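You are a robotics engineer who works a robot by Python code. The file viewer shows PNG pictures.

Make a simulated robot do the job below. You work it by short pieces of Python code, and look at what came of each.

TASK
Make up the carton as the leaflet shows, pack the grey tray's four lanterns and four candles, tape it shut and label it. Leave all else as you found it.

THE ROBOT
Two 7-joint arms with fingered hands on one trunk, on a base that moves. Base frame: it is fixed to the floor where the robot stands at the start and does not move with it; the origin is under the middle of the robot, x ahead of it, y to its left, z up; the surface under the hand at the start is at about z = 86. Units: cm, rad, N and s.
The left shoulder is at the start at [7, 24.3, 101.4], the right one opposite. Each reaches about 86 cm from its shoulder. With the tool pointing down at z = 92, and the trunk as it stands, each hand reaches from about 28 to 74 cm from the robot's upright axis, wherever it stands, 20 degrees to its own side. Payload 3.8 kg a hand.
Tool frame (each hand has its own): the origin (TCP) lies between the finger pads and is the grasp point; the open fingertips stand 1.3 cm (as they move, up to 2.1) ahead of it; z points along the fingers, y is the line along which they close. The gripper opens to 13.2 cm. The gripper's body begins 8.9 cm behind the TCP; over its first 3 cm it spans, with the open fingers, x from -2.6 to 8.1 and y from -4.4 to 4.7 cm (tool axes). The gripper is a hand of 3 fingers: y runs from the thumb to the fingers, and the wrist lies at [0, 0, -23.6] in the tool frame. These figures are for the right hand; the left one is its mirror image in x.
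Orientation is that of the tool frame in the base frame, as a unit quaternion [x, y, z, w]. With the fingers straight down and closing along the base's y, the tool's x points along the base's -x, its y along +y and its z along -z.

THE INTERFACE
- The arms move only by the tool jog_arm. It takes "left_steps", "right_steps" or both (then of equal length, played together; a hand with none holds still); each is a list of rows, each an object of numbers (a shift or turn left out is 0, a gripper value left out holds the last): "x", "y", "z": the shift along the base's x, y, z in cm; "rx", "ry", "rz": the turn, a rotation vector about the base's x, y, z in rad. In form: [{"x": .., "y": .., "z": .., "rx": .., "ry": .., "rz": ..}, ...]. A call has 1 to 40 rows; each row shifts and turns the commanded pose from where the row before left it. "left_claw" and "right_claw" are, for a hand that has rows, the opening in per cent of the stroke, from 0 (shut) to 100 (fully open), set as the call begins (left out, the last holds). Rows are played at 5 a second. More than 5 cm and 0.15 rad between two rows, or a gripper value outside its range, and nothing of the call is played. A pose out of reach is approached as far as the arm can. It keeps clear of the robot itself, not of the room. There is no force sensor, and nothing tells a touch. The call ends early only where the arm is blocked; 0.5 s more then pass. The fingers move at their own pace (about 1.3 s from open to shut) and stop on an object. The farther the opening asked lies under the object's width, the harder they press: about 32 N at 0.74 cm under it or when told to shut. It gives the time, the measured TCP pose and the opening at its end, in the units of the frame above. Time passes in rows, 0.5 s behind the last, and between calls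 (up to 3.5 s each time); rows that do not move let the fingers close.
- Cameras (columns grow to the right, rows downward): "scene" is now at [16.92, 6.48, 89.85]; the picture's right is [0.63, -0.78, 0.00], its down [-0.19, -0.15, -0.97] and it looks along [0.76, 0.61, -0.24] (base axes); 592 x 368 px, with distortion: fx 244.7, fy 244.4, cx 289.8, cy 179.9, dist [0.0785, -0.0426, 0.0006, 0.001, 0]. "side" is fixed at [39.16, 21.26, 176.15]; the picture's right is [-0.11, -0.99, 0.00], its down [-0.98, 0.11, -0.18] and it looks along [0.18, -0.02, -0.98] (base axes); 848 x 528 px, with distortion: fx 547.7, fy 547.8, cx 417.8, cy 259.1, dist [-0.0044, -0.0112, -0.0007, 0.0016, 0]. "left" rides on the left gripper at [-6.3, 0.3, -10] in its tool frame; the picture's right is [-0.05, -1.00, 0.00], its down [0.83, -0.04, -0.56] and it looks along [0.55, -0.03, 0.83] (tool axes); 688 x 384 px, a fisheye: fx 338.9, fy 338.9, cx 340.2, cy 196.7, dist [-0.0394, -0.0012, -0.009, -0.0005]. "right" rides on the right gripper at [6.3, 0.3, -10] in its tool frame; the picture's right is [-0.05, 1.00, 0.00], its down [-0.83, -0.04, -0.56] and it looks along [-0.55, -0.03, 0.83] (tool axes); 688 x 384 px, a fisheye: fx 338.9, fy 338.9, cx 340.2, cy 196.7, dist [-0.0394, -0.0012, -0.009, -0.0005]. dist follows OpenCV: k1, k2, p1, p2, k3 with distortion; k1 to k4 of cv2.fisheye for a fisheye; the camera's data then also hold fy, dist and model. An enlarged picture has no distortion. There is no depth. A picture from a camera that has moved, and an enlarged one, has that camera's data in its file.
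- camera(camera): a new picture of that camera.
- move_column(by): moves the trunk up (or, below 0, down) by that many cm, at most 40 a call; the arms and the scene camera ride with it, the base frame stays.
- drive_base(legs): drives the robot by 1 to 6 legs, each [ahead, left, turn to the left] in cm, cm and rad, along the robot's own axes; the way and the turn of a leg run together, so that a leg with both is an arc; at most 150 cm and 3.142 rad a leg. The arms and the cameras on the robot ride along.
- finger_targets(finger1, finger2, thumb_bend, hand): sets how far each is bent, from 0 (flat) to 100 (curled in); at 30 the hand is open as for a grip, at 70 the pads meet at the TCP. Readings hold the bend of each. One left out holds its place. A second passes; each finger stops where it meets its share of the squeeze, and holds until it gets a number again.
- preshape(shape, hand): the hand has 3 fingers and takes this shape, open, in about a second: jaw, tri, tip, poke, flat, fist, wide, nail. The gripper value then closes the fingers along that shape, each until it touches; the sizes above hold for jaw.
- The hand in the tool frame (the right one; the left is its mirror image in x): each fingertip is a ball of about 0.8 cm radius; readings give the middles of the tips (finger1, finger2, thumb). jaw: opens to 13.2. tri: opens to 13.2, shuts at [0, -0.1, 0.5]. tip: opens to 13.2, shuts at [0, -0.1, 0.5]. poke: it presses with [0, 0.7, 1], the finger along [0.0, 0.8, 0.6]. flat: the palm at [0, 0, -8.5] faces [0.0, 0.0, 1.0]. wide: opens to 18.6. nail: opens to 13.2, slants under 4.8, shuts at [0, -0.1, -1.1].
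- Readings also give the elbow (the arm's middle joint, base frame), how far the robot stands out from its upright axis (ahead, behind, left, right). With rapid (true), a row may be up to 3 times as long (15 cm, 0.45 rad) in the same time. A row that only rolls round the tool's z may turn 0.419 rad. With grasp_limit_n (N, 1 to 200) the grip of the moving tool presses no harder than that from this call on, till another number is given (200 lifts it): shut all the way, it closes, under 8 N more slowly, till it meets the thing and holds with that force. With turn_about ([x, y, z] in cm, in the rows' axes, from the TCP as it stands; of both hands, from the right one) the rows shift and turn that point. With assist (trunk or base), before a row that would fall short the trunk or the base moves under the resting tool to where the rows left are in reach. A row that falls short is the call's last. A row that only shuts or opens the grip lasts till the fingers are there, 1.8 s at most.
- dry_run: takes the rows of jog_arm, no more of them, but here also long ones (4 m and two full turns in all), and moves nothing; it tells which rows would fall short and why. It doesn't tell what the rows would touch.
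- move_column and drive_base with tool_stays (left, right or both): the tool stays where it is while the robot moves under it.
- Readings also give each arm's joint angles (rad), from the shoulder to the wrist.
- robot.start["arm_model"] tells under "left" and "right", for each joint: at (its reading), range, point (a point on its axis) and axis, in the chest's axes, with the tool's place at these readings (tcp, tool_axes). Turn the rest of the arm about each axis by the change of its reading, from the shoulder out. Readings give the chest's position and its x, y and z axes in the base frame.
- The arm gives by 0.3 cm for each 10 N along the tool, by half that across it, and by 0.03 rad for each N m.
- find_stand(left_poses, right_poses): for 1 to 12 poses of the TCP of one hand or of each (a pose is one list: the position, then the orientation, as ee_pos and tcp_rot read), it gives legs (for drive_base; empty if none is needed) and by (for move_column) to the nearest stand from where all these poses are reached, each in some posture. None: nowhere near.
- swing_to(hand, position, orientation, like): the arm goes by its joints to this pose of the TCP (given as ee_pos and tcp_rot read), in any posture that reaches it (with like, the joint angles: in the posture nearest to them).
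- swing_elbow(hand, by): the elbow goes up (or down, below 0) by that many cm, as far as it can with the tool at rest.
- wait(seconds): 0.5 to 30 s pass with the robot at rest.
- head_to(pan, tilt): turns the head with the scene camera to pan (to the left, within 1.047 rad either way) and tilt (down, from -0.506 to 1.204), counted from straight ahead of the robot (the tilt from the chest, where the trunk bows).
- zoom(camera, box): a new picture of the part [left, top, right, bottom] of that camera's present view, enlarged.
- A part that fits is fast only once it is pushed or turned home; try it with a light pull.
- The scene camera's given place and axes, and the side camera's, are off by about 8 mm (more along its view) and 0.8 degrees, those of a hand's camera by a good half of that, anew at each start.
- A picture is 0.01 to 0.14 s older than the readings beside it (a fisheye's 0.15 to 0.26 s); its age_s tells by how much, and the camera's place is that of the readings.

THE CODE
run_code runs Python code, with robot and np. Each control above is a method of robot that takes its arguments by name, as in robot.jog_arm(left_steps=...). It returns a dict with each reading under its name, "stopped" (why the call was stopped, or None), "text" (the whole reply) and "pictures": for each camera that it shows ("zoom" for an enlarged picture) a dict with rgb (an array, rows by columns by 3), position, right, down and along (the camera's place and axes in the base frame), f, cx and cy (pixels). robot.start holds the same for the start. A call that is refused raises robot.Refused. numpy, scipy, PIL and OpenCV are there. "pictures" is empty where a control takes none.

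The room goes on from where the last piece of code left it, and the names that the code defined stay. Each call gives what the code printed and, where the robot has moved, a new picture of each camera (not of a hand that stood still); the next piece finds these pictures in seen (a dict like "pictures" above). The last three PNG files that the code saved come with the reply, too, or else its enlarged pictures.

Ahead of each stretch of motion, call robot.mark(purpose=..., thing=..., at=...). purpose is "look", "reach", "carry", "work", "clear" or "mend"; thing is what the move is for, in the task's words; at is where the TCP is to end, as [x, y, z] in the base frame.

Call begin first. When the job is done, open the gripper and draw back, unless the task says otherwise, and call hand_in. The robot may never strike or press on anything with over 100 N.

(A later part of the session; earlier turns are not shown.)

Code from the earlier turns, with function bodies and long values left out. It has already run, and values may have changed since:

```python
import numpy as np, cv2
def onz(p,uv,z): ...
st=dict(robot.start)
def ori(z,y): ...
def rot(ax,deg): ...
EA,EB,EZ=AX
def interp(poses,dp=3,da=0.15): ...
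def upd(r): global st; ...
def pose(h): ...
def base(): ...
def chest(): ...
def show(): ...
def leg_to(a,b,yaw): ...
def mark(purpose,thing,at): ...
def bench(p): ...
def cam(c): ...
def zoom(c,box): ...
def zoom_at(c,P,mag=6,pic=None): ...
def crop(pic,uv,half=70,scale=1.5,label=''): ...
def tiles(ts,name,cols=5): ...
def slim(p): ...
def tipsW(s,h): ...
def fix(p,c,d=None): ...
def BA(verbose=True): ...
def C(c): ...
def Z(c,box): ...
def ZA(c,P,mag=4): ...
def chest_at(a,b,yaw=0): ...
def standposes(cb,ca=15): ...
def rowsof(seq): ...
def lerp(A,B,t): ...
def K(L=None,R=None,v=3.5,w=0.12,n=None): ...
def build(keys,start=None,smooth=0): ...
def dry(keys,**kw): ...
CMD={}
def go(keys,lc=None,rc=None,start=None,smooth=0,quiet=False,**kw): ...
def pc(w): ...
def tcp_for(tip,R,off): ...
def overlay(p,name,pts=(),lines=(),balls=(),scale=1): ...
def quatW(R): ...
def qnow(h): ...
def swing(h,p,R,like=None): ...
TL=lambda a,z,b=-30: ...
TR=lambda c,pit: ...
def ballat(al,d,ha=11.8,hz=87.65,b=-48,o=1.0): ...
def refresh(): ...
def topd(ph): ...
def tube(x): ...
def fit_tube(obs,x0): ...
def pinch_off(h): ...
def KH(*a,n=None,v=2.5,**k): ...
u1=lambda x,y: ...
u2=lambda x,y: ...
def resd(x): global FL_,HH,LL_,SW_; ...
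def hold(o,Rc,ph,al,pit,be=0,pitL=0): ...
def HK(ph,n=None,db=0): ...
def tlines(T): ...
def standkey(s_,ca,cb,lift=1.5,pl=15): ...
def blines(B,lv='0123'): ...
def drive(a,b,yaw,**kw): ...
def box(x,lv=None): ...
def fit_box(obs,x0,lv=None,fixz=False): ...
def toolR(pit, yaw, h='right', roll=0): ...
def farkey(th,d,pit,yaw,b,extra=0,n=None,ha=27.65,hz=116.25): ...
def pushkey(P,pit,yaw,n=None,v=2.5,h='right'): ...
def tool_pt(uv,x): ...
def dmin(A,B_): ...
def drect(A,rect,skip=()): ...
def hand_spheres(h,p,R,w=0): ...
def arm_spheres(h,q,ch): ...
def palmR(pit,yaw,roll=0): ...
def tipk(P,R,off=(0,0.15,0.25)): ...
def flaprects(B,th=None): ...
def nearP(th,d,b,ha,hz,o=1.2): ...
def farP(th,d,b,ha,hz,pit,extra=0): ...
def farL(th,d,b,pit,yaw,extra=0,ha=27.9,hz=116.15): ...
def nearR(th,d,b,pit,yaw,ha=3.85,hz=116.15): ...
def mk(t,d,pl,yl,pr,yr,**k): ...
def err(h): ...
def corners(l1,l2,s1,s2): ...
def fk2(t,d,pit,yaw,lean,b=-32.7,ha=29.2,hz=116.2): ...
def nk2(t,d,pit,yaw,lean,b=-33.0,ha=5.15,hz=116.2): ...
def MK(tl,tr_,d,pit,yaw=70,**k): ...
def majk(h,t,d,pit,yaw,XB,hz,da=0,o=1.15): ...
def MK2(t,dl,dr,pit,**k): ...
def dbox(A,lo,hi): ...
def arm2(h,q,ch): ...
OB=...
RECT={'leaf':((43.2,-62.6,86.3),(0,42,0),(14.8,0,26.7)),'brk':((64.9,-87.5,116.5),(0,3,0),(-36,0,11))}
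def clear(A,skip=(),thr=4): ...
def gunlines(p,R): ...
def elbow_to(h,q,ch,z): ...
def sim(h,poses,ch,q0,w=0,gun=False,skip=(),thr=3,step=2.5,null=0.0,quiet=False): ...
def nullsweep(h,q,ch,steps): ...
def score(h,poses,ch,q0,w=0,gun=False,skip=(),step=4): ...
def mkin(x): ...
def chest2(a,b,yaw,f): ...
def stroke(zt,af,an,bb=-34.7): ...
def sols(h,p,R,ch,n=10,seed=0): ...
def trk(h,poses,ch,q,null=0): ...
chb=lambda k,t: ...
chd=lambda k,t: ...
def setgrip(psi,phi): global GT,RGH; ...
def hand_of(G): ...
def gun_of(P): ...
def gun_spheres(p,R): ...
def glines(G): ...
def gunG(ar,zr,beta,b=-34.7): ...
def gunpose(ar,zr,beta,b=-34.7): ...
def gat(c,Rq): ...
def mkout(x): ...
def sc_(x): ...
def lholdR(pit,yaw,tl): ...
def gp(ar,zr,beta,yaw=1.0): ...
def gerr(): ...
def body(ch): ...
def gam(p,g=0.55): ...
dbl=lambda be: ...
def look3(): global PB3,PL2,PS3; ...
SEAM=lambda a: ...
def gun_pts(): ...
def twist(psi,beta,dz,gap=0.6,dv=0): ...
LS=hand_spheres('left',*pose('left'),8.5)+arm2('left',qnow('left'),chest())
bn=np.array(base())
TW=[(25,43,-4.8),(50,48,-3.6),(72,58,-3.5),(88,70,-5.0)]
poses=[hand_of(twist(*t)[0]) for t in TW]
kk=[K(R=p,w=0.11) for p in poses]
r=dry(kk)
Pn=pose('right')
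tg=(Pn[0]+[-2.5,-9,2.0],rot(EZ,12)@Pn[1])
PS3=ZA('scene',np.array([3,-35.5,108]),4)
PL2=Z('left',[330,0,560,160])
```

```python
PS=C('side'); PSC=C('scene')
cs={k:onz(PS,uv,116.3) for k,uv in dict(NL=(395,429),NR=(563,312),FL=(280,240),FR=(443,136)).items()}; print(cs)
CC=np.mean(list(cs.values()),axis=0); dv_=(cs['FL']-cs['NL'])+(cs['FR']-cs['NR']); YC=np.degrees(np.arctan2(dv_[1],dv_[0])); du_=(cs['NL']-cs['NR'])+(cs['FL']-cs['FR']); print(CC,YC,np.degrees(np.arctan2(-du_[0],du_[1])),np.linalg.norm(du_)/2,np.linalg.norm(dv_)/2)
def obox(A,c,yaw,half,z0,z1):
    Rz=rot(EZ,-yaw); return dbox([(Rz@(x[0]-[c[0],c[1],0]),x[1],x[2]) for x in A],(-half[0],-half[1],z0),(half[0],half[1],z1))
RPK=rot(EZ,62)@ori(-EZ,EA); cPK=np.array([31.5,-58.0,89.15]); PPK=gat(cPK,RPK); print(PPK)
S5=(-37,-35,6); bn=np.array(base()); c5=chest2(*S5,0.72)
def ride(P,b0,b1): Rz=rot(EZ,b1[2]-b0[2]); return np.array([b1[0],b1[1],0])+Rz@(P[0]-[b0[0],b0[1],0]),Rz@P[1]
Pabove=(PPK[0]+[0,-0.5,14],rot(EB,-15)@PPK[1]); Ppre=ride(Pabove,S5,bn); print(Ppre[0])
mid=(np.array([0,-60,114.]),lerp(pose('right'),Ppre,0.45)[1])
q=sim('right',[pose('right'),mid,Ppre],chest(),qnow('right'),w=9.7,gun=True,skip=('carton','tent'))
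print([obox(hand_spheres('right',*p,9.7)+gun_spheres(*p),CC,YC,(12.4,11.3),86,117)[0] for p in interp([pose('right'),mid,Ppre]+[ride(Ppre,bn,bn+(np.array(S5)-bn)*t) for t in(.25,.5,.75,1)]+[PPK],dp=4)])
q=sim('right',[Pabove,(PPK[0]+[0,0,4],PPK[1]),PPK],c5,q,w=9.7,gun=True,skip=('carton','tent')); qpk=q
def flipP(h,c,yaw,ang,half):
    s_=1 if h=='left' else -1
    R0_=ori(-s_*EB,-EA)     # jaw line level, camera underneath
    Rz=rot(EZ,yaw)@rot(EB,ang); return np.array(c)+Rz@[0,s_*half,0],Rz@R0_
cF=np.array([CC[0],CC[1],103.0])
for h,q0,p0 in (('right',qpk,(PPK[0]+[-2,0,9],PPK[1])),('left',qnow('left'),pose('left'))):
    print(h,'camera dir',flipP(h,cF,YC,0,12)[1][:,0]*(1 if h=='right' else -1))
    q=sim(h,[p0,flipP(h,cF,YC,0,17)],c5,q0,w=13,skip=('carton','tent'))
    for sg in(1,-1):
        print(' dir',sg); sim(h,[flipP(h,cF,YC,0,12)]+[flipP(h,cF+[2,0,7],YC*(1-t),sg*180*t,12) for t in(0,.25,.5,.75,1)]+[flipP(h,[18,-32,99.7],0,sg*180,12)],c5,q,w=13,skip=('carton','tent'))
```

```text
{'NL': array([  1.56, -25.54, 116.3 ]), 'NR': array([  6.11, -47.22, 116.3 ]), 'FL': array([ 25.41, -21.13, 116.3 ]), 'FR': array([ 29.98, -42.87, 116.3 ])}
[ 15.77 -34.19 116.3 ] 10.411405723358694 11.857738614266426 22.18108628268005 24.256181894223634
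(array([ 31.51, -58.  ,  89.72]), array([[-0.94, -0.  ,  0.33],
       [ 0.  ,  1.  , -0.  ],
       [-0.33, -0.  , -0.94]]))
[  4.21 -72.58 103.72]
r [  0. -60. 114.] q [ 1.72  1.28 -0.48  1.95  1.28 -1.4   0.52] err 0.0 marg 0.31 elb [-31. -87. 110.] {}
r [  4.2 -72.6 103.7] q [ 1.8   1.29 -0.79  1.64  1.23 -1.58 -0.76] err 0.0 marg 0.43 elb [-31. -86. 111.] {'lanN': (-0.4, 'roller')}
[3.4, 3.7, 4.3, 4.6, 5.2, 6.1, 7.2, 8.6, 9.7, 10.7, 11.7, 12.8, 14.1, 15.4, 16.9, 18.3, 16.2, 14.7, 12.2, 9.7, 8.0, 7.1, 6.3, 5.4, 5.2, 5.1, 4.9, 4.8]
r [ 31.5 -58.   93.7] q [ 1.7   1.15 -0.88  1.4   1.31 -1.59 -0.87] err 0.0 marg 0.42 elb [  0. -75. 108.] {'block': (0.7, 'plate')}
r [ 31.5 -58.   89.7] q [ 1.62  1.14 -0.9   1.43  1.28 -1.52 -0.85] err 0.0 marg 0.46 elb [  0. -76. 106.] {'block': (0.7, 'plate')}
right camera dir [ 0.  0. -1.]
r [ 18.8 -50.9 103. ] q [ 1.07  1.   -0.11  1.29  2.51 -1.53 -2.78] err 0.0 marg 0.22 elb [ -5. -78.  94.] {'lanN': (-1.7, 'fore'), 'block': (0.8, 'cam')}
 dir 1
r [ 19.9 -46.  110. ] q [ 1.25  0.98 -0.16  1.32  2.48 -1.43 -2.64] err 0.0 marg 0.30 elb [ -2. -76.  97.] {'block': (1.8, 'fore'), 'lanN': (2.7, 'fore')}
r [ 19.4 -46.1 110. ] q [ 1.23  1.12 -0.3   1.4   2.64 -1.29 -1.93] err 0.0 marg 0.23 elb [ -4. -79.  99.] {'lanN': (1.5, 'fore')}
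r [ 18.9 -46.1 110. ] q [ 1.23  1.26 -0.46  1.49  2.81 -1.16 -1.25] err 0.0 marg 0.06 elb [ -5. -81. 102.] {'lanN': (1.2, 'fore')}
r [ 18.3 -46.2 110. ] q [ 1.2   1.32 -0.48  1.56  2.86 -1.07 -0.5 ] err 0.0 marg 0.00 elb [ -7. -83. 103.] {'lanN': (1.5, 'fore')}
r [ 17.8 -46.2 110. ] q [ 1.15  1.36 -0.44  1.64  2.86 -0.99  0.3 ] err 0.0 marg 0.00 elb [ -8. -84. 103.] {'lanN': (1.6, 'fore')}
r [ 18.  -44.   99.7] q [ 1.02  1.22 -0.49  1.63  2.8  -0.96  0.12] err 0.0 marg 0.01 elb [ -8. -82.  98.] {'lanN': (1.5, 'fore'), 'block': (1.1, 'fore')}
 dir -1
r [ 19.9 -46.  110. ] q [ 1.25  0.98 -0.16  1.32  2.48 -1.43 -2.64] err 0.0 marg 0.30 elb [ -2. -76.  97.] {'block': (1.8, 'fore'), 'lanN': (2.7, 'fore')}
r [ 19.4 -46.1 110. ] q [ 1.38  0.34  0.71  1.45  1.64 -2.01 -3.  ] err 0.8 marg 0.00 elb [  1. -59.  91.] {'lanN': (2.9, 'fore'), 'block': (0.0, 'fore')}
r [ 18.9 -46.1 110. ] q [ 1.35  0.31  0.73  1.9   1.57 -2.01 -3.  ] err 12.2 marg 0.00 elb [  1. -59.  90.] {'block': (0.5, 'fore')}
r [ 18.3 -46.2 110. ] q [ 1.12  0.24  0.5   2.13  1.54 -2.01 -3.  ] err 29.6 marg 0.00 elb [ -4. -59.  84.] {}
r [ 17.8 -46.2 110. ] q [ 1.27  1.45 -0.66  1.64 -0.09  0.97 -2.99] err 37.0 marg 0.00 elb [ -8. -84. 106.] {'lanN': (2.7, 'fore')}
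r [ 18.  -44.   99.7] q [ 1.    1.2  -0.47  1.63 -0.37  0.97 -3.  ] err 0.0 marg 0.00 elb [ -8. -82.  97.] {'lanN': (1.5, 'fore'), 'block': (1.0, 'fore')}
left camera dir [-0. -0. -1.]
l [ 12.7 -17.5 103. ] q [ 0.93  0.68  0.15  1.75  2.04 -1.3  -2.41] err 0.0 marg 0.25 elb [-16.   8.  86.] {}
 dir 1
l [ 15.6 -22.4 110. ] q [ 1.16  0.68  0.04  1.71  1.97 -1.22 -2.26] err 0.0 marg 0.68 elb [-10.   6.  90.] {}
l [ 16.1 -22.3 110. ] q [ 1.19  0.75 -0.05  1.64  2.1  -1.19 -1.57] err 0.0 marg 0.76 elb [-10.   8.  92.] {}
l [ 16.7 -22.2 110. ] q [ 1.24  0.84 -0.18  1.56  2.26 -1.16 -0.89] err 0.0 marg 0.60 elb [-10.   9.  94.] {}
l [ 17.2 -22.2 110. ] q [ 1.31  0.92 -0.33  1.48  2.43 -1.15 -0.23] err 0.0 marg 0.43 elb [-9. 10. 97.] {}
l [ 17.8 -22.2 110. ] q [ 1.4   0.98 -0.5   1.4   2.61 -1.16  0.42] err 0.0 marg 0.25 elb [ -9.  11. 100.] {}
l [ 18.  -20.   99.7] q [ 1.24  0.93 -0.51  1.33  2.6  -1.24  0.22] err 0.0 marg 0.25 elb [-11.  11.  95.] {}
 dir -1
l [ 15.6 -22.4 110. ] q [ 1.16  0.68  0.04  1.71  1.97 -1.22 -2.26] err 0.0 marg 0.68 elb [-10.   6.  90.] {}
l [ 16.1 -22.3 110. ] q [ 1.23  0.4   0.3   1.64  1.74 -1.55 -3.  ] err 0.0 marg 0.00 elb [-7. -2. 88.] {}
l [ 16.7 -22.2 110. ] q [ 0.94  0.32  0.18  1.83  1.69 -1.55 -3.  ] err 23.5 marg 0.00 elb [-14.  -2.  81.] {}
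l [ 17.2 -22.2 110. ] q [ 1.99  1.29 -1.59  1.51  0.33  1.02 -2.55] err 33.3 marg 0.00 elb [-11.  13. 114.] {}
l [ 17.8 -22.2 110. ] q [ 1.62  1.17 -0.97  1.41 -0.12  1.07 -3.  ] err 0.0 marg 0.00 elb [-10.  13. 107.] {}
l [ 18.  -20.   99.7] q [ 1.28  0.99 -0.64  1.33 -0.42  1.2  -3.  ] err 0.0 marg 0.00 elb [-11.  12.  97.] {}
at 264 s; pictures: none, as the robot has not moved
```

```python
RPK=rot(EZ,62)@ori(-EZ,EA); cPK=np.array([32.6,-57.0,89.15]); PPK=gat(cPK,RPK)
S5=(-35,-35,1); bn=np.array(base()); c5=chest2(*S5,0.72); c5u=chest2(*S5,0)
Pabove=(PPK[0]+[-1,0,14],rot(EB,-15)@PPK[1]); Ppre=ride(Pabove,S5,bn); print(Ppre[0])
mid=(np.array([0,-57,114.]),lerp(pose('right'),Ppre,0.45)[1])
q=sim('right',[pose('right'),mid,Ppre],chest(),qnow('right'),w=9.7,gun=True,skip=('carton','tent'))
PP=interp([pose('right'),mid,Ppre]+[ride(Ppre,bn,bn+(np.array(S5)-bn)*t) for t in(.25,.5,.75,1)]+[PPK],dp=4)
print([obox(hand_spheres('right',*p,9.7)+gun_spheres(*p),CC,YC,(12.4,11.3),86,117)[0] for p in PP],[clear(hand_spheres('right',*p,9.7)+gun_spheres(*p),('carton','tent')) for p in PP[-10:]])
qpk=sim('right',[Pabove,(PPK[0]+[0,0,4],PPK[1]),PPK],c5,q,w=13,gun=True,skip=('carton','tent'))
cF=np.array([CC[0],CC[1],103.0])
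LH=flipP('left',cF,YC,0,19); Lpre=ride(LH,S5,bn); print('Lpre',Lpre[0])
pl0=pose('left'); Lm=(pl0[0]+[-1.5,1.5,2.5],pl0[1]); Lm2=(np.array([-4,-13,116.]),lerp(pl0,Lpre,0.3)[1])
Lm3=(np.array([-8,-14,110.]),rot(EZ,5)@rot(EB,80)@ori(-EB,-EA))
Lm2=(Lm2[0],rot(EA,20)@rot(EB,140)@ori(-EB,-EA))
ql=sim('left',[pl0,Lm,Lm2,Lm3,Lpre],chest(),qnow('left'),w=13,skip=('carton','tent'))
print([obox(hand_spheres('left',*p,13),CC,YC,(12.4,11.3),86,117)[0] for p in interp([Lm,Lm2,Lm3,Lpre]+[ride(Lpre,bn,bn+(np.array(S5)-bn)*t) for t in(.25,.5,.75,1)],dp=4,da=0.3)])
chu=lambda k,t: chest2(*S5,0.72*(1-t))
ql=sim('left',[LH]*2,chu,ql,w=13,skip=('carton','tent'))
up=(PPK[0]+[0,0,11],PPK[1]); q=sim('right',[PPK,up],chu,qpk,w=13,skip=('carton','tent'))
RHv=flipP('right',cF,YC,0,14.5); m2=(np.array([22,-53,106.]),lerp(up,RHv,0.55)[1])
q=sim('right',[up,m2,RHv],c5u,q,w=13,skip=('carton','tent'))
print([obox(hand_spheres('right',*p,13),CC,YC,(12.4,11.3),86,117)[0] for p in interp([up,m2,RHv],dp=4,da=0.2)])
for h,q0 in(('right',q),('left',ql)):
    sim(h,[flipP(h,cF,YC,0,12)]+[flipP(h,cF+[2.5,3,7],YC*(1-t),180*t,12) for t in(0,.25,.5,.75,1)]+[flipP(h,[17.8,-31,99.7],0,180,12)],c5u,q0,w=13,skip=('carton','tent'))
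```

```text
[  5.26 -65.27 103.72]
r [  0. -57. 114.] q [ 1.76  1.23 -0.52  1.97  1.24 -1.39  0.54] err 0.0 marg 0.32 elb [-30. -86. 110.] {}
r [  5.3 -65.3 103.7] q [ 1.89  1.17 -0.87  1.63  1.22 -1.58 -0.71] err 0.0 marg 0.42 elb [-28. -83. 112.] {'lanN': (2.8, 'roller')}
[3.4, 3.5, 3.7, 4.0, 4.0, 4.4, 5.0, 5.9, 6.2, 6.6, 6.9, 7.3, 7.9, 8.5, 9.3, 10.2, 11.0, 9.8, 9.1, 8.3, 6.0, 4.8, 4.5, 4.2, 3.9, 3.9, 3.9, 4.0, 4.0] [[], [], [], [], [], [], [('block', 3.1, 'plate')], [('block', 2.1, 'plate')], [('block', 2.1, 'plate')], [('block', 2.2, 'plate')]]
r [ 32.6 -57.   93.7] q [ 1.79  1.02 -0.96  1.34  1.3  -1.57 -0.86] err 0.0 marg 0.43 elb [  2. -74. 109.] {'block': (2.2, 'plate')}
r [ 32.6 -57.   89.7] q [ 1.72  1.01 -0.98  1.37  1.27 -1.51 -0.84] err 0.0 marg 0.47 elb [  1. -75. 107.] {'block': (2.2, 'plate')}
Lpre [-10.32 -22.24 103.  ]
l [  2.8 -25.4 119.3] q [ 1.97  1.09 -0.48  1.21  1.85 -1.67  0.69] err 0.0 marg 0.34 elb [-21.   1. 114.] {}
l [ -4. -13. 116.] q [ 1.42  1.26 -0.02  1.23  2.31 -1.74  0.03] err 0.0 marg 0.27 elb [-27.   9. 105.] {}
l [ -8. -14. 110.] q [ 0.92  0.91  0.49  1.64  2.24 -1.53 -0.93] err 0.0 marg 0.33 elb [-32.   7.  90.] {}
l [-10.3 -22.2 103. ] q [ 0.88  0.51  0.54  1.91  1.92 -1.59 -2.24] err 0.0 marg 0.41 elb [-33.  -2.  81.] {}
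[2.5, 2.6, 4.3, 6.8, 9.7, 10.0, 10.5, 11.8, 12.8, 10.8, 8.9, 7.1, 5.7, 4.7, 3.7, 4.0, 4.4, 4.8, 5.2, 5.6, 6.0, 6.3]
l [ 12.3 -15.5 103. ] q [ 0.55  0.31  0.42  1.57  1.76 -1.68 -2.64] err 0.0 marg 0.33 elb [-18.  -1.  91.] {}
r [ 32.6 -57.  100.7] q [ 1.52  0.79 -1.08  1.03  1.31 -1.41 -1.01] err 0.0 marg 0.52 elb [ -2. -70. 120.] {}
r [ 22. -53. 106.] q [ 0.92  1.14 -0.55  1.58  2.01 -0.95 -2.  ] err 0.0 marg 0.67 elb [-13. -84. 112.] {}
r [ 18.4 -48.5 103. ] q [ 0.93  0.52 -0.03  0.87  2.07 -1.78 -3.  ] err 0.0 marg 0.00 elb [ -7. -70. 102.] {'lanN': (1.8, 'fore'), 'block': (1.9, 'cam')}
[6.0, 5.0, 4.1, 3.3, 2.7, 2.2, 2.0, 1.8, 1.7, 1.7, 1.8, 1.8]
r [ 20.4 -43.  110. ] q [ 1.05  0.47 -0.05  0.93  2.06 -1.67 -2.86] err 0.0 marg 0.07 elb [ -5. -67. 104.] {}
r [ 19.9 -43.1 110. ] q [ 0.99  0.52 -0.12  1.05  2.13 -1.56 -2.04] err 0.0 marg 0.28 elb [ -6. -69. 103.] {}
r [ 19.4 -43.1 110. ] q [ 0.94  0.6  -0.21  1.16  2.22 -1.44 -1.25] err 0.0 marg 0.46 elb [ -7. -71. 103.] {}
r [ 18.8 -43.2 110. ] q [ 0.91  0.69 -0.31  1.26  2.33 -1.31 -0.48] err 0.0 marg 0.54 elb [ -8. -74. 103.] {}
r [ 18.3 -43.2 110. ] q [ 0.89  0.8  -0.44  1.35  2.45 -1.16  0.26] err 0.0 marg 0.41 elb [ -9. -77. 104.] {}
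r [ 17.8 -43.   99.7] q [ 0.79  0.69 -0.47  1.21  2.43 -1.22  0.05] err 0.0 marg 0.41 elb [-11. -75. 100.] {'block': (1.8, 'fore')}
l [ 16.1 -19.4 110. ] q [ 0.72  0.31  0.37  1.56  1.71 -1.61 -2.5 ] err 0.0 marg 0.40 elb [-13.  -2.  95.] {}
l [ 16.6 -19.3 110. ] q [ 0.75  0.35  0.33  1.48  1.76 -1.61 -1.76] err 0.0 marg 0.40 elb [-12.  -1.  96.] {}
l [ 17.2 -19.2 110. ] q [ 0.78  0.4   0.28  1.39  1.83 -1.61 -1.02] err 0.0 marg 0.39 elb [-11.  -0.  97.] {}
l [ 17.7 -19.2 110. ] q [ 0.82  0.45  0.21  1.3   1.9  -1.62 -0.29] err 0.0 marg 0.39 elb [-11.   1.  98.] {}
l [ 18.3 -19.2 110. ] q [ 0.86  0.5   0.12  1.21  1.98 -1.62  0.43] err 0.0 marg 0.39 elb [-10.   2. 100.] {}
l [ 17.8 -19.   99.7] q [ 0.77  0.45  0.1   1.05  1.94 -1.66  0.18] err 0.0 marg 0.35 elb [-12.   1.  97.] {}
at 264 s; pictures: none, as the robot has not moved
```

```python
mark('carry','tape gun',PPK[0])
pr0=pose('right'); R1_=lerp(pr0,mid,0.25); R3_=lerp(mid,Ppre,0.5)
kk=[K(L=Lm,R=R1_,v=2),K(L=Lm2,R=mid,w=0.14),K(L=Lm3,R=R3_,w=0.14),K(L=Lpre,R=Ppre,w=0.14)]
r=dry(kk,smooth=1)
if 'every row is in reach' in r['text']:
    ok=go(kk,smooth=1); show()
    PS=C('side'); print(np.abs(PS['rgb'][200:260,270:330].astype(int)).mean())
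```

```text
27 rows: every row is in reach
left fingertips at the last pose, as now bent (base frame): [[15.4, 21.8, 101.8], [15.4, 21.8, 104.2], [24.9, 25.7, 103.0]]
right fingertips at the last pose, as now bent (base frame): [[44.6, -7.6, 102.3], [46.6, -7.3, 103.7], [47.8, -18.8, 103.1]]
left err [-0.04 -0.25 -0.1 ] 0.2 deg
right err [-0.51 -0.1  -0.4 ] 0.4 deg
left [-10.37 -22.5  102.9 ] z [ 0.1 -1.  -0. ] y [-1.  -0.1  0. ] w 8.47 q [ 0.88  0.5   0.55  1.92  1.9  -1.61 -2.23] elb [-32.78  -2.74  81.31]
right [  4.75 -65.36 103.32] z [ 0.56 -0.05 -0.82] y [ 0.09  1.   -0.01] w 9.55 q [ 1.86  1.17 -0.84  1.66  1.2  -1.6  -0.7 ] elb [-27.68 -83.42 111.1 ]
base [-59.18 -37.53  -4.01] trunk [-37.2, 11.0] t 269.8
127.29583333333333
at 270 s; pictures: scene, right, left, side
```

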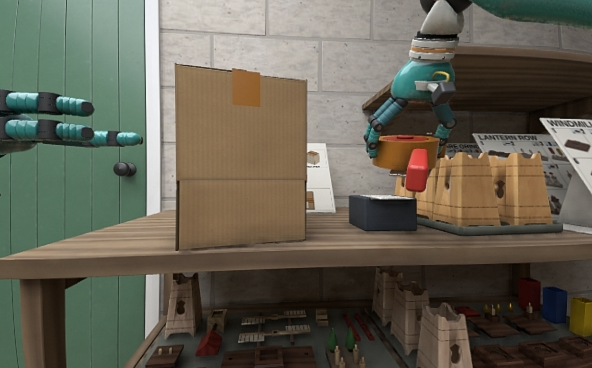

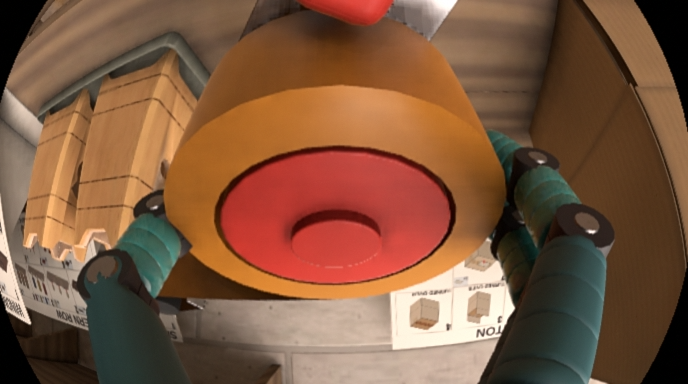

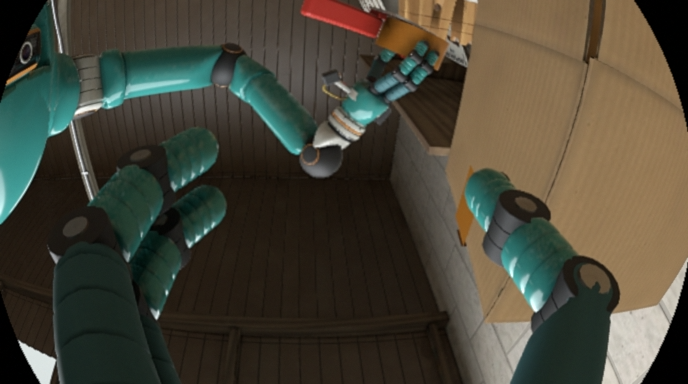

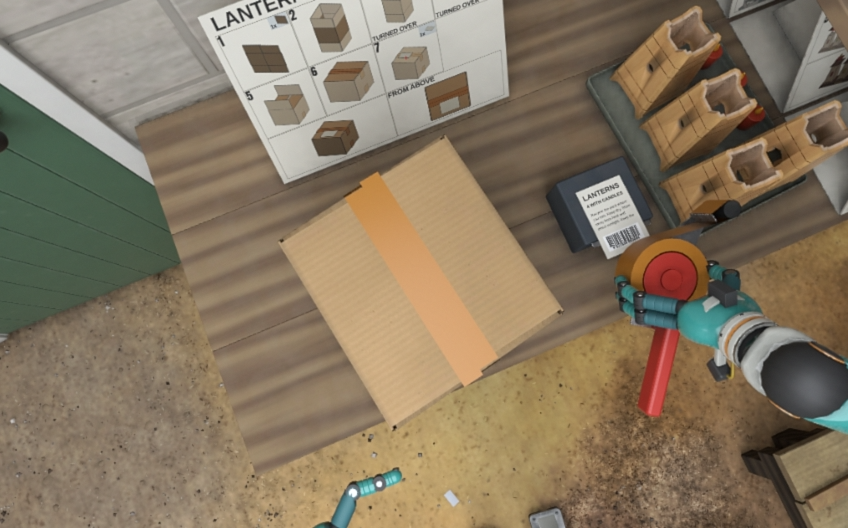

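```python
refresh(); PB=C('right'); PA=Z('side',[590,180,800,430]); PSn=Z('scene',[350,110,470,210])
Gn=gun_of(pose('right')); overlay(PB,'a.png',lines=glines(Gn),scale=1.5); overlay(PA,'b.png',lines=glines(Gn),scale=1.5); overlay(PSn,'c.png',lines=glines(Gn),scale=2)
```

```text
settled left [ 0.02 -0.1  -0.12]
at 270 s; pictures: a.png, b.png, c.png
```

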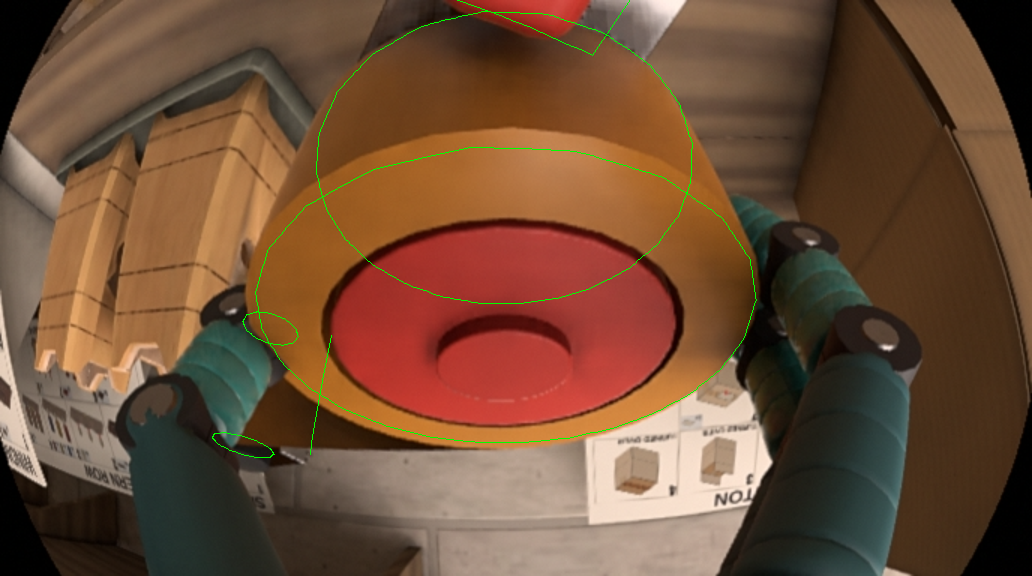

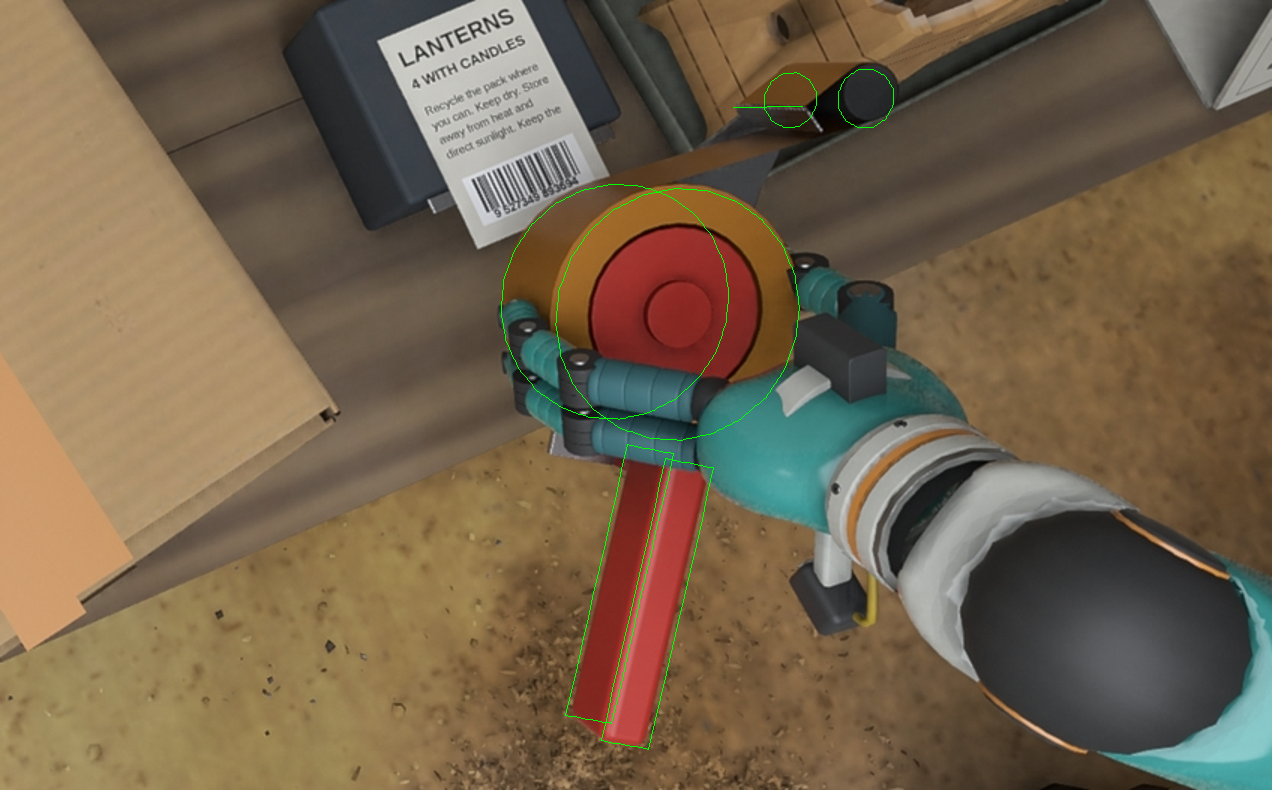

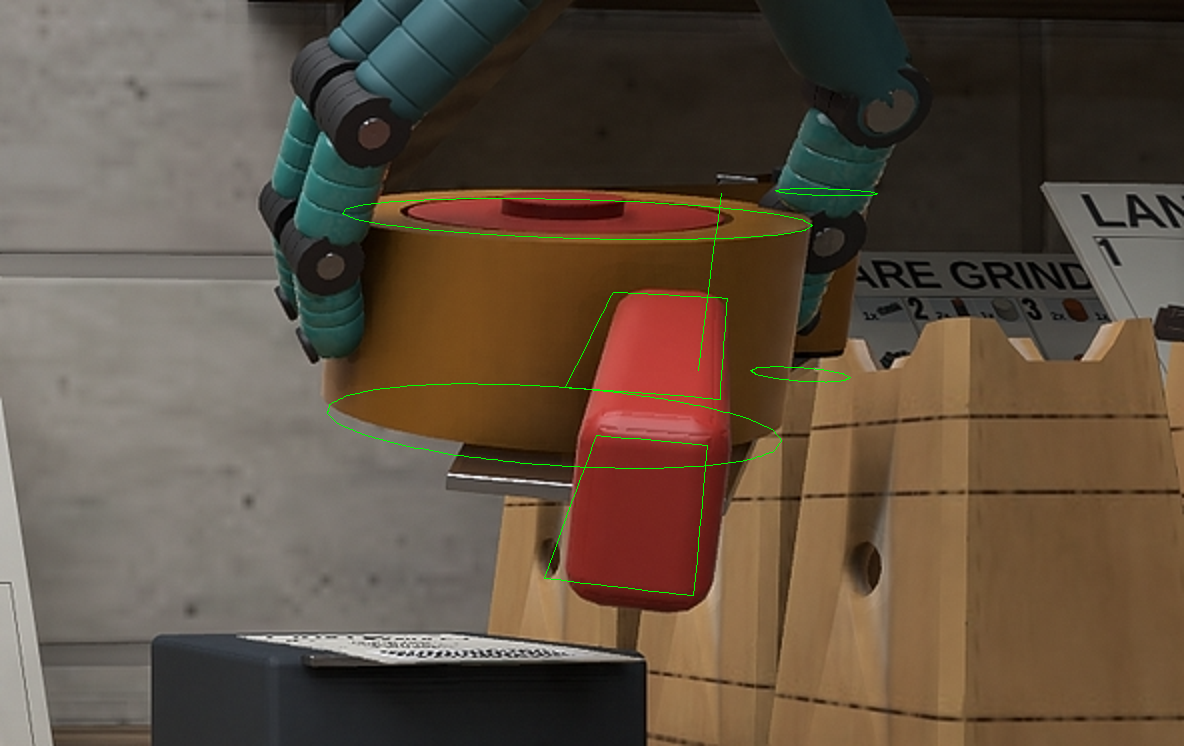

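```python
Pn=pose('right'); Rq2=rot(Pn[1][:,1],-1.7)@Gn[1]; c_=Gn[0]+Gn[1]@[10.4,5.9,0]+[0,0,0.12]; o2=c_-Rq2@[10.4,5.9,0]; print('roller dz',o2[2]-Gn[0][2])
RGH=Rq2.T@Pn[1]; GT=Rq2.T@(Pn[0]-o2); PPK=gat(cPK,RPK)
mark('carry','tape gun',PPK[0])
r=drive(*S5); print(r['stopped']); refresh(); show()
kk=[K(R=(PPK[0]+[0,0,5],PPK[1]),v=2.6),K(R=(PPK[0]+[0,0,1],PPK[1]),v=2),K(R=(PPK[0]+[0,0,0.05],PPK[1]),n=2)]
print([clear(hand_spheres('right',*p,9.7)+gun_spheres(*p),('carton','tent')) for p in build(kk)['right']])
r=dry(kk)
if 'every row is in reach' in r['text']:
    go(kk); gerr()
```

```text
roller dz 0.3029614848580451
base [-35.28 -35.53   0.46]
None
settled left [ 0.04 -0.16 -0.12]
settled right [-0.08 -0.12 -0.22]
left [ 12.23 -16.13 102.71] z [ 0.18 -0.98 -0.  ] y [-0.98 -0.18  0.  ] w 8.47 q [ 0.88  0.5   0.55  1.92  1.9  -1.61 -2.23] elb [-11.7    1.9   81.43]
right [ 30.87 -57.72 103.19] z [ 0.56 -0.01 -0.83] y [ 0.01  1.   -0.  ] w 9.55 q [ 1.86  1.17 -0.84  1.66  1.2  -1.6  -0.7 ] elb [ -0.56 -78.34 110.87]
base [-35.28 -35.53   0.46] trunk [-37.2, 11.0] t 271.9
[[], [('block', 3.1, 'plate')], [('block', 2.1, 'plate')], [('block', 1.9, 'plate')], [('block', 2.2, 'plate')], [('block', 2.2, 'plate')], [('block', 2.2, 'plate')], [('block', 2.2, 'plate')], [('block', 2.2, 'plate')]]
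8 rows: every row is in reach
right fingertips at the last pose, as now bent (base frame): [[68.0, 7.9, 89.0], [70.2, 8.5, 89.7], [72.3, -2.9, 89.5]]
right err [-0.12  0.05  0.04] 0.3 deg
roller [ 38.9  -67.04  89.28] cmd [ 39.01 -67.09  89.2 ] diff [-0.11  0.05  0.08] rot [-0.3  0.1  0. ]
at 274 s; pictures: scene, right, left, side
```

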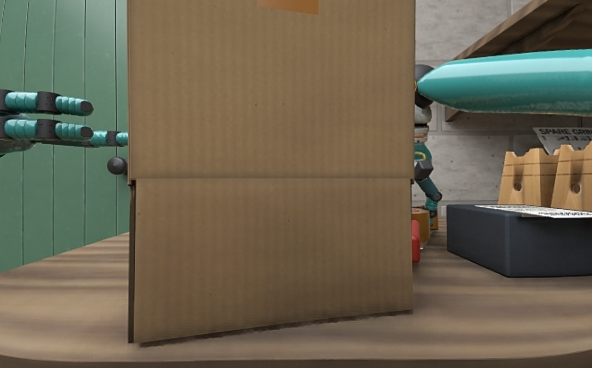

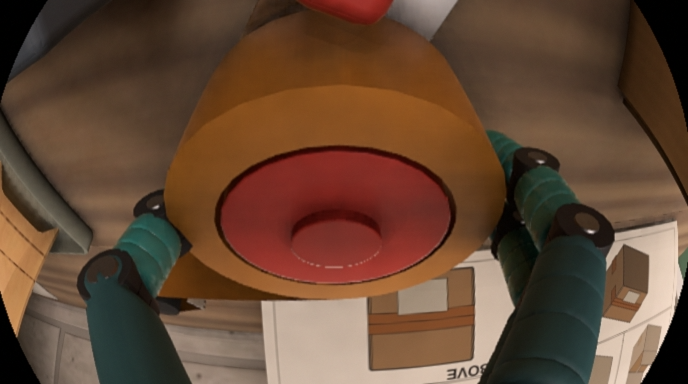

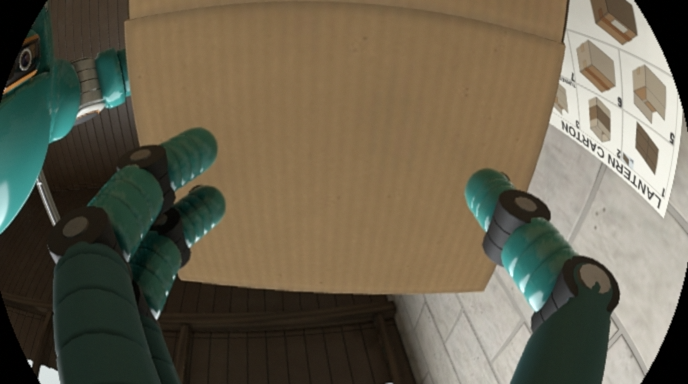

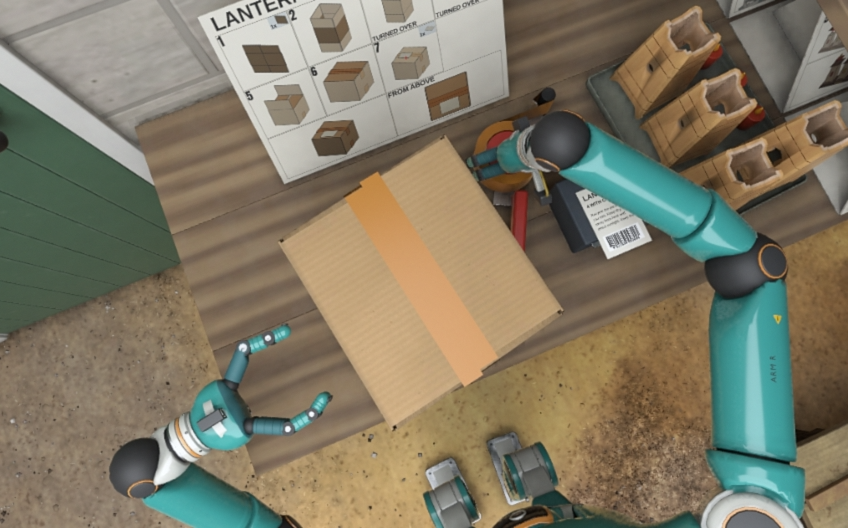

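```python
mark('clear','tape gun',PPK[0]+[0,0,11])
go([K(R=(CMD['right'][0]+[0,0,-0.1],CMD['right'][1]),n=2)],rc=100,start=CMD.copy())
r=upd(robot.move_column(by=11,tool_stays='left')); print(r['stopped']); refresh(); show(); print(chest())
GPK=(cPK-RPK@[10.4,5.9,0],RPK)
PB=C('right'); overlay(PB,'a.png',lines=glines(GPK),scale=1.5)
```

```text
right err [-0.11  0.14  0.11] 0.3 deg
None
settled left [-0.04 -0.14 -0.28]
settled right [ 0.03 -0.01 -0.19]
left [ 12.05 -16.14 102.61] z [ 0.18 -0.98 -0.  ] y [-0.98 -0.18  0.01] w 8.47 q [ 0.55  0.31  0.44  1.54  1.75 -1.7  -2.65] elb [-18.    -1.86  91.83]
right [ 32.43 -56.95 100.46] z [ 0.3   0.   -0.95] y [-0.  1. -0.] w 13.19 q [ 1.43  0.63 -0.73  0.92  1.02 -1.58 -1.11] elb [ -1.73 -67.87 115.88]
base [-35.24 -35.53   0.46] trunk [-48.2, 0.0] t 278.4
(array([-36.99, -35.52, 118.3 ]), array([[ 0.99, -0.01,  0.12],
       [ 0.01,  1.  ,  0.  ],
       [-0.12,  0.  ,  0.99]]))
at 278 s; pictures: scene, right, left, side, a.png
```

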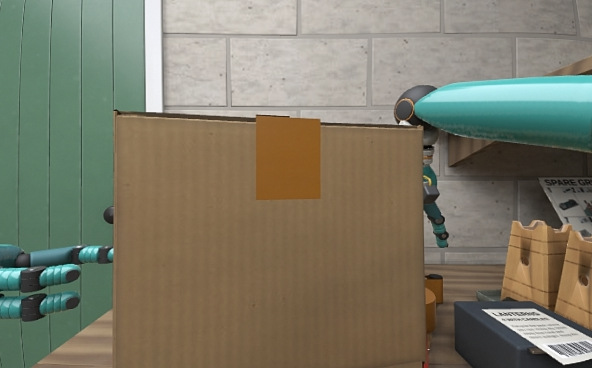

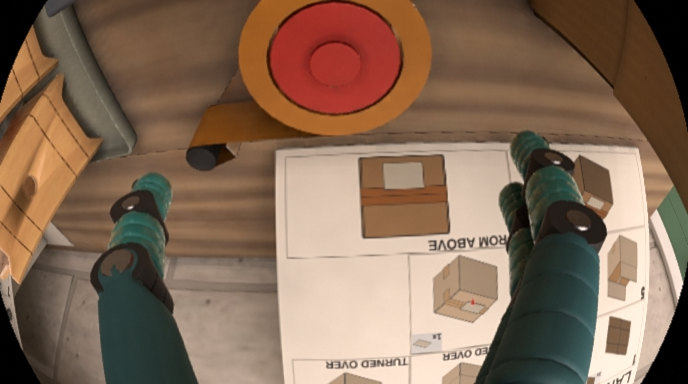

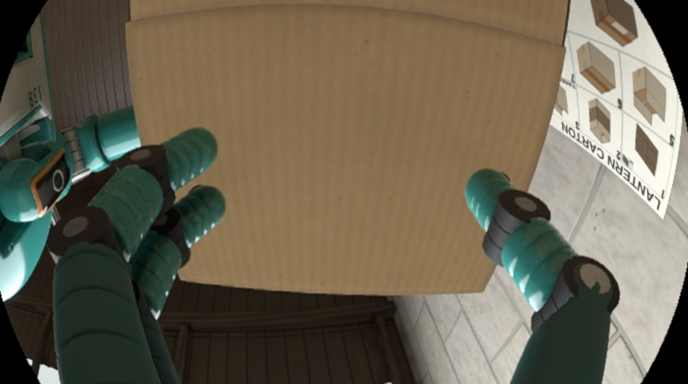

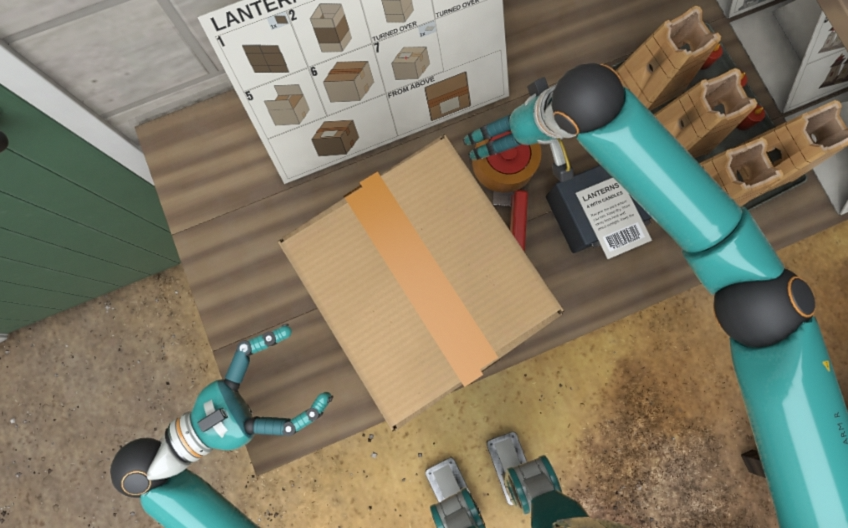

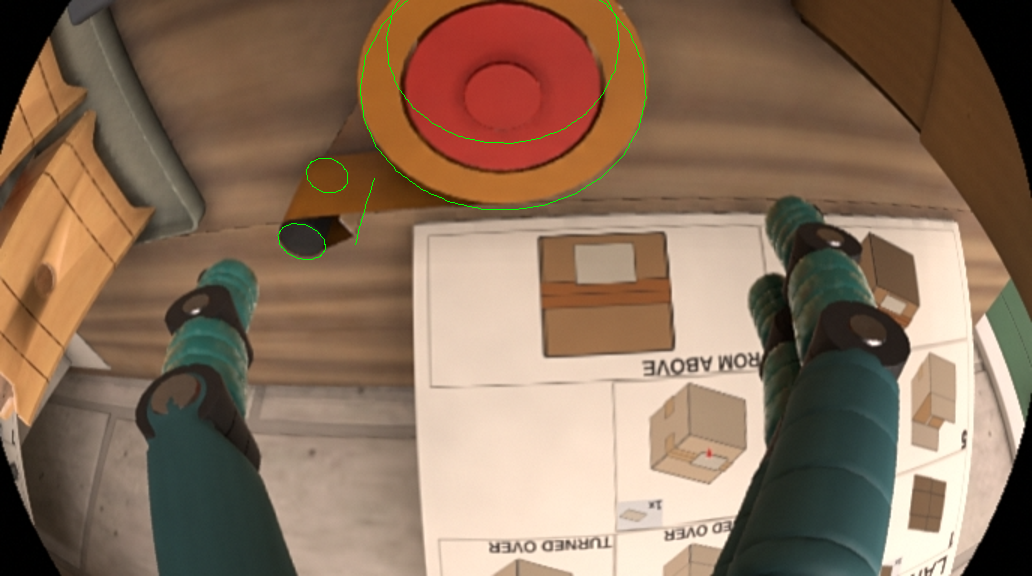

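```python
PS=C('side'); cs={k:onz(PS,uv,116.3) for k,uv in dict(NL=(395,429),NR=(563,312),FL=(280,240),FR=(443,136)).items()}
OB['gun']=((14,-69,86),(41,-49.5,92.5))
cF=np.array([CC[0],CC[1],103.0]); A0=13
RHv=flipP('right',cF,YC,A0,14.2); LHv=flipP('left',cF,YC,A0,14.2); pr0=pose('right')
m2=(np.array([23,-54.5,106.]),lerp(pr0,RHv,0.55)[1])
q=sim('right',[pr0,m2,RHv],chest(),qnow('right'),w=13.2,skip=('carton','tent'))
print([obox(hand_spheres('right',*p,13.2),CC,YC,(12.2,11.1),86,117)[0] for p in interp([pr0,m2,RHv],dp=4,da=0.2)])
HS=11.85; cM=np.array([19,-32,110.]); cE=np.array([17.6,-32,99.7])
def flipkeys(h): return [flipP(h,cF,YC,A0,HS),flipP(h,cF+[0.3,0.3,4],YC,A0,HS)]+[flipP(h,cM,YC*(1-t),A0+180*t,HS) for t in(0.1,.25,.5,.75,0.9)]+[flipP(h,cE+[0,0,4],0,A0+180,HS),flipP(h,cE,0,A0+180,HS)]
sim('right',[RHv]+flipkeys('right'),chest(),q,w=13.2,skip=('carton','tent')); sim('left',[pose('left'),LHv]+flipkeys('left'),chest(),qnow('left'),w=13.2,skip=('carton','tent'))
# the carton's corners through the turn
corn=np.array([[i*12.3,j*11.1,z] for i in(-1,1) for j in(-1,1) for z in(13.5,-16.8)]); R0c=flipP('right',cF,YC,A0,HS)[1].T@rot(EZ,YC)
out=[]
for pR_,pL_ in zip(interp(flipkeys('right'),dp=99,da=0.1),interp(flipkeys('left'),dp=99,da=0.1)):
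    Q=(pR_[0]+pL_[0])/2+corn@(pR_[1]@R0c).T; out.append((round(Q[:,2].min(),1),round(Q[:,0].min(),1),drect([(c,0,'c') for c in Q],RECT['leaf'])[0],dbox([(c,0,'c') for c in Q],*OB['gun'])[0]))
print([tuple(map(float,o)) for o in out])
```

```text
r [ 23.  -54.5 106. ] q [ 0.9   0.85 -0.2   1.42  1.7  -1.34 -1.85] err 0.0 marg 0.46 elb [-11. -79. 106.] {}
r [ 18.3 -48.2 103. ] q [ 0.95  0.51 -0.09  0.85  2.1  -1.74 -2.8 ] err 0.0 marg 0.20 elb [ -7. -70. 102.] {'lanN': (2.5, 'fore'), 'block': (2.2, 'cam'), 'gun': (2.2, 'cam')}
[6.0, 5.3, 4.7, 4.2, 3.9, 3.8, 3.8, 3.2, 2.8, 2.4, 2.1, 1.7]
r [ 17.9 -45.8 103. ] q [ 0.93  0.48 -0.1   0.92  2.09 -1.69 -2.76] err 0.0 marg 0.24 elb [ -8. -69. 101.] {'gun': (2.2, 'cam')}
r [ 18.2 -45.5 107. ] q [ 0.96  0.5  -0.09  0.99  2.11 -1.67 -2.67] err 0.0 marg 0.29 elb [ -7. -70. 102.] {}
r [ 20.9 -43.7 110. ] q [ 1.08  0.5  -0.14  0.87  2.12 -1.63 -2.36] err 0.0 marg 0.35 elb [ -5. -68. 105.] {}
r [ 20.6 -43.7 110. ] q [ 1.04  0.53 -0.18  0.95  2.17 -1.57 -1.87] err 0.0 marg 0.39 elb [ -6. -70. 105.] {}
r [ 20.1 -43.8 110. ] q [ 0.99  0.6  -0.27  1.07  2.26 -1.44 -1.07] err 0.0 marg 0.46 elb [ -7. -72. 104.] {}
r [ 19.5 -43.8 110. ] q [ 0.96  0.69 -0.38  1.18  2.37 -1.31 -0.3 ] err 0.0 marg 0.49 elb [ -8. -74. 104.] {}
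r [ 19.2 -43.8 110. ] q [ 0.95  0.75 -0.45  1.24  2.45 -1.23  0.15] err 0.0 marg 0.42 elb [ -9. -76. 105.] {}
r [ 17.6 -43.8 103.7] q [ 0.84  0.75 -0.52  1.27  2.49 -1.18  0.33] err 0.0 marg 0.38 elb [-11. -77. 103.] {}
r [ 17.6 -43.8  99.7] q [ 0.82  0.7  -0.53  1.19  2.48 -1.22  0.24] err 0.0 marg 0.38 elb [-11. -76. 101.] {'block': (1.9, 'fore'), 'gun': (2.5, 'hous')}
l [ 13.2 -20.2 103. ] q [ 0.57  0.25  0.37  1.58  1.7  -1.63 -2.41] err 0.0 marg 0.34 elb [-18.  -4.  91.] {}
l [ 13.6 -22.5 103. ] q [ 0.58  0.22  0.34  1.59  1.66 -1.59 -2.41] err 0.0 marg 0.41 elb [-17.  -5.  91.] {}
l [ 13.9 -22.2 107. ] q [ 0.63  0.25  0.35  1.63  1.67 -1.59 -2.31] err 0.0 marg 0.42 elb [-16.  -5.  92.] {}
l [ 17.1 -20.3 110. ] q [ 0.76  0.33  0.36  1.47  1.71 -1.61 -2.  ] err 0.0 marg 0.39 elb [-12.  -3.  96.] {}
l [ 17.4 -20.3 110. ] q [ 0.78  0.35  0.34  1.42  1.75 -1.62 -1.56] err 0.0 marg 0.39 elb [-12.  -2.  96.] {}
l [ 17.9 -20.2 110. ] q [ 0.81  0.39  0.29  1.34  1.81 -1.63 -0.82] err 0.0 marg 0.38 elb [-11.  -2.  98.] {}
l [ 18.5 -20.2 110. ] q [ 0.85  0.44  0.23  1.24  1.87 -1.64 -0.09] err 0.0 marg 0.37 elb [-10.  -1.  99.] {}
l [ 18.8 -20.2 110. ] q [ 0.88  0.47  0.18  1.18  1.92 -1.64  0.35] err 0.0 marg 0.37 elb [-10.  -0. 100.] {}
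l [ 17.6 -20.2 103.7] q [ 0.79  0.45  0.14  1.14  1.93 -1.66  0.52] err 0.0 marg 0.35 elb [-12.  -0.  98.] {}
l [ 17.6 -20.2  99.7] q [ 0.77  0.43  0.13  1.05  1.91 -1.67  0.41] err 0.0 marg 0.33 elb [-12.  -1.  97.] {}
[(86.2, 1.7, 13.3, 6.6), (90.2, 2.0, 13.6, 6.9), (90.0, 1.5, 14.2, 7.1), (90.0, 1.1, 14.8, 7.3), (90.0, 0.8, 15.6, 7.4), (90.2, 0.5, 16.4, 7.6), (89.7, -0.5, 18.2, 7.3), (89.3, -1.3, 19.1, 7.0), (89.2, -2.0, 17.9, 6.7), (89.2, -2.6, 16.9, 6.4), (89.4, -2.9, 15.9, 6.1), (89.8, -3.1, 15.1, 5.9), (90.4, -3.0, 14.4, 5.7), (91.2, -2.8, 13.9, 6.1), (92.2, -2.4, 13.6, 7.0), (93.3, -1.7, 13.4, 8.2), (94.6, -0.9, 13.5, 9.6), (96.1, 0.1, 13.7, 10.3), (97.7, 1.3, 14.1, 9.3), (96.4, 0.2, 14.6, 8.5), (95.3, -0.7, 15.3, 7.9), (94.3, -1.4, 16.2, 7.4), (93.4, -1.9, 17.2, 7.1), (92.7, -2.3, 18.6, 6.9), (92.2, -2.4, 17.6, 6.7), (91.9, -2.3, 16.7, 6.6), (91.8, -2.1, 15.9, 6.4), (91.7, -1.6, 15.2, 6.4), (91.9, -1.0, 14.7, 6.3), (92.2, -0.2, 14.4, 6.3), (92.7, 0.8, 14.2, 6.3), (93.4, 1.9, 14.2, 6.7), (92.4, 2.6, 13.9, 7.5), (91.6, 3.4, 13.6, 7.2), (90.8, 4.3, 13.5, 6.5), (90.2, 5.3, 13.9, 6.4), (86.2, 5.3, 13.3, 6.4)]
at 278 s; pictures: none, as the robot has not moved
```

```python
FK={h:flipkeys(h) for h in('left','right')}
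mark('reach','carton',FK['right'][0][0])
kk=[K(L=lerp(pose('left'),LHv,0.55),R=m2,w=0.14),K(L=LHv,R=RHv,w=0.14),K(L=FK['left'][0],R=FK['right'][0],v=0.8)]
r=dry(kk)
if 'every row is in reach' in r['text']:
    go(kk,lc=100); print(st['left_width'],st['right_width'])
    mark('carry','carton',FK['right'][-1][0])
    go([K(L=FK['left'][1],R=FK['right'][1],v=1.4)],start=CMD.copy()); refresh(); print(err('left'),err('right'),st['left_fingertips'],st['right_fingertips'])
```

```text
18 rows: every row is in reach
left fingertips at the last pose, as now bent (base frame): [[38.5, 27.8, 103.3], [39.0, 28.0, 105.6], [47.6, 32.4, 102.2]]
right fingertips at the last pose, as now bent (base frame): [[46.6, 6.4, 103.7], [47.1, 6.7, 106.1], [59.9, 12.9, 101.5]]
left err [-0.03  0.66  0.13] 0.4 deg
right err [ 0.02 -0.43  0.25] 0.5 deg
13.12 13.16
left err [-0.02  0.77  0.24] 0.4 deg
right err [-0.02 -0.49  0.32] 0.5 deg
settled left [-0.06 -0.13 -0.06]
settled right [-0.1  -0.12 -0.15]
[-0.08  0.63  0.18] [-0.12 -0.62  0.17] [[-1.15, 7.45, 0.5], [1.22, 7.47, 0.46], [-0.01, -7.61, 0.41]] [[1.21, 7.43, 0.46], [-1.17, 7.39, 0.57], [-0.01, -7.75, 0.4]]
at 284 s; pictures: scene, right, left, side
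```

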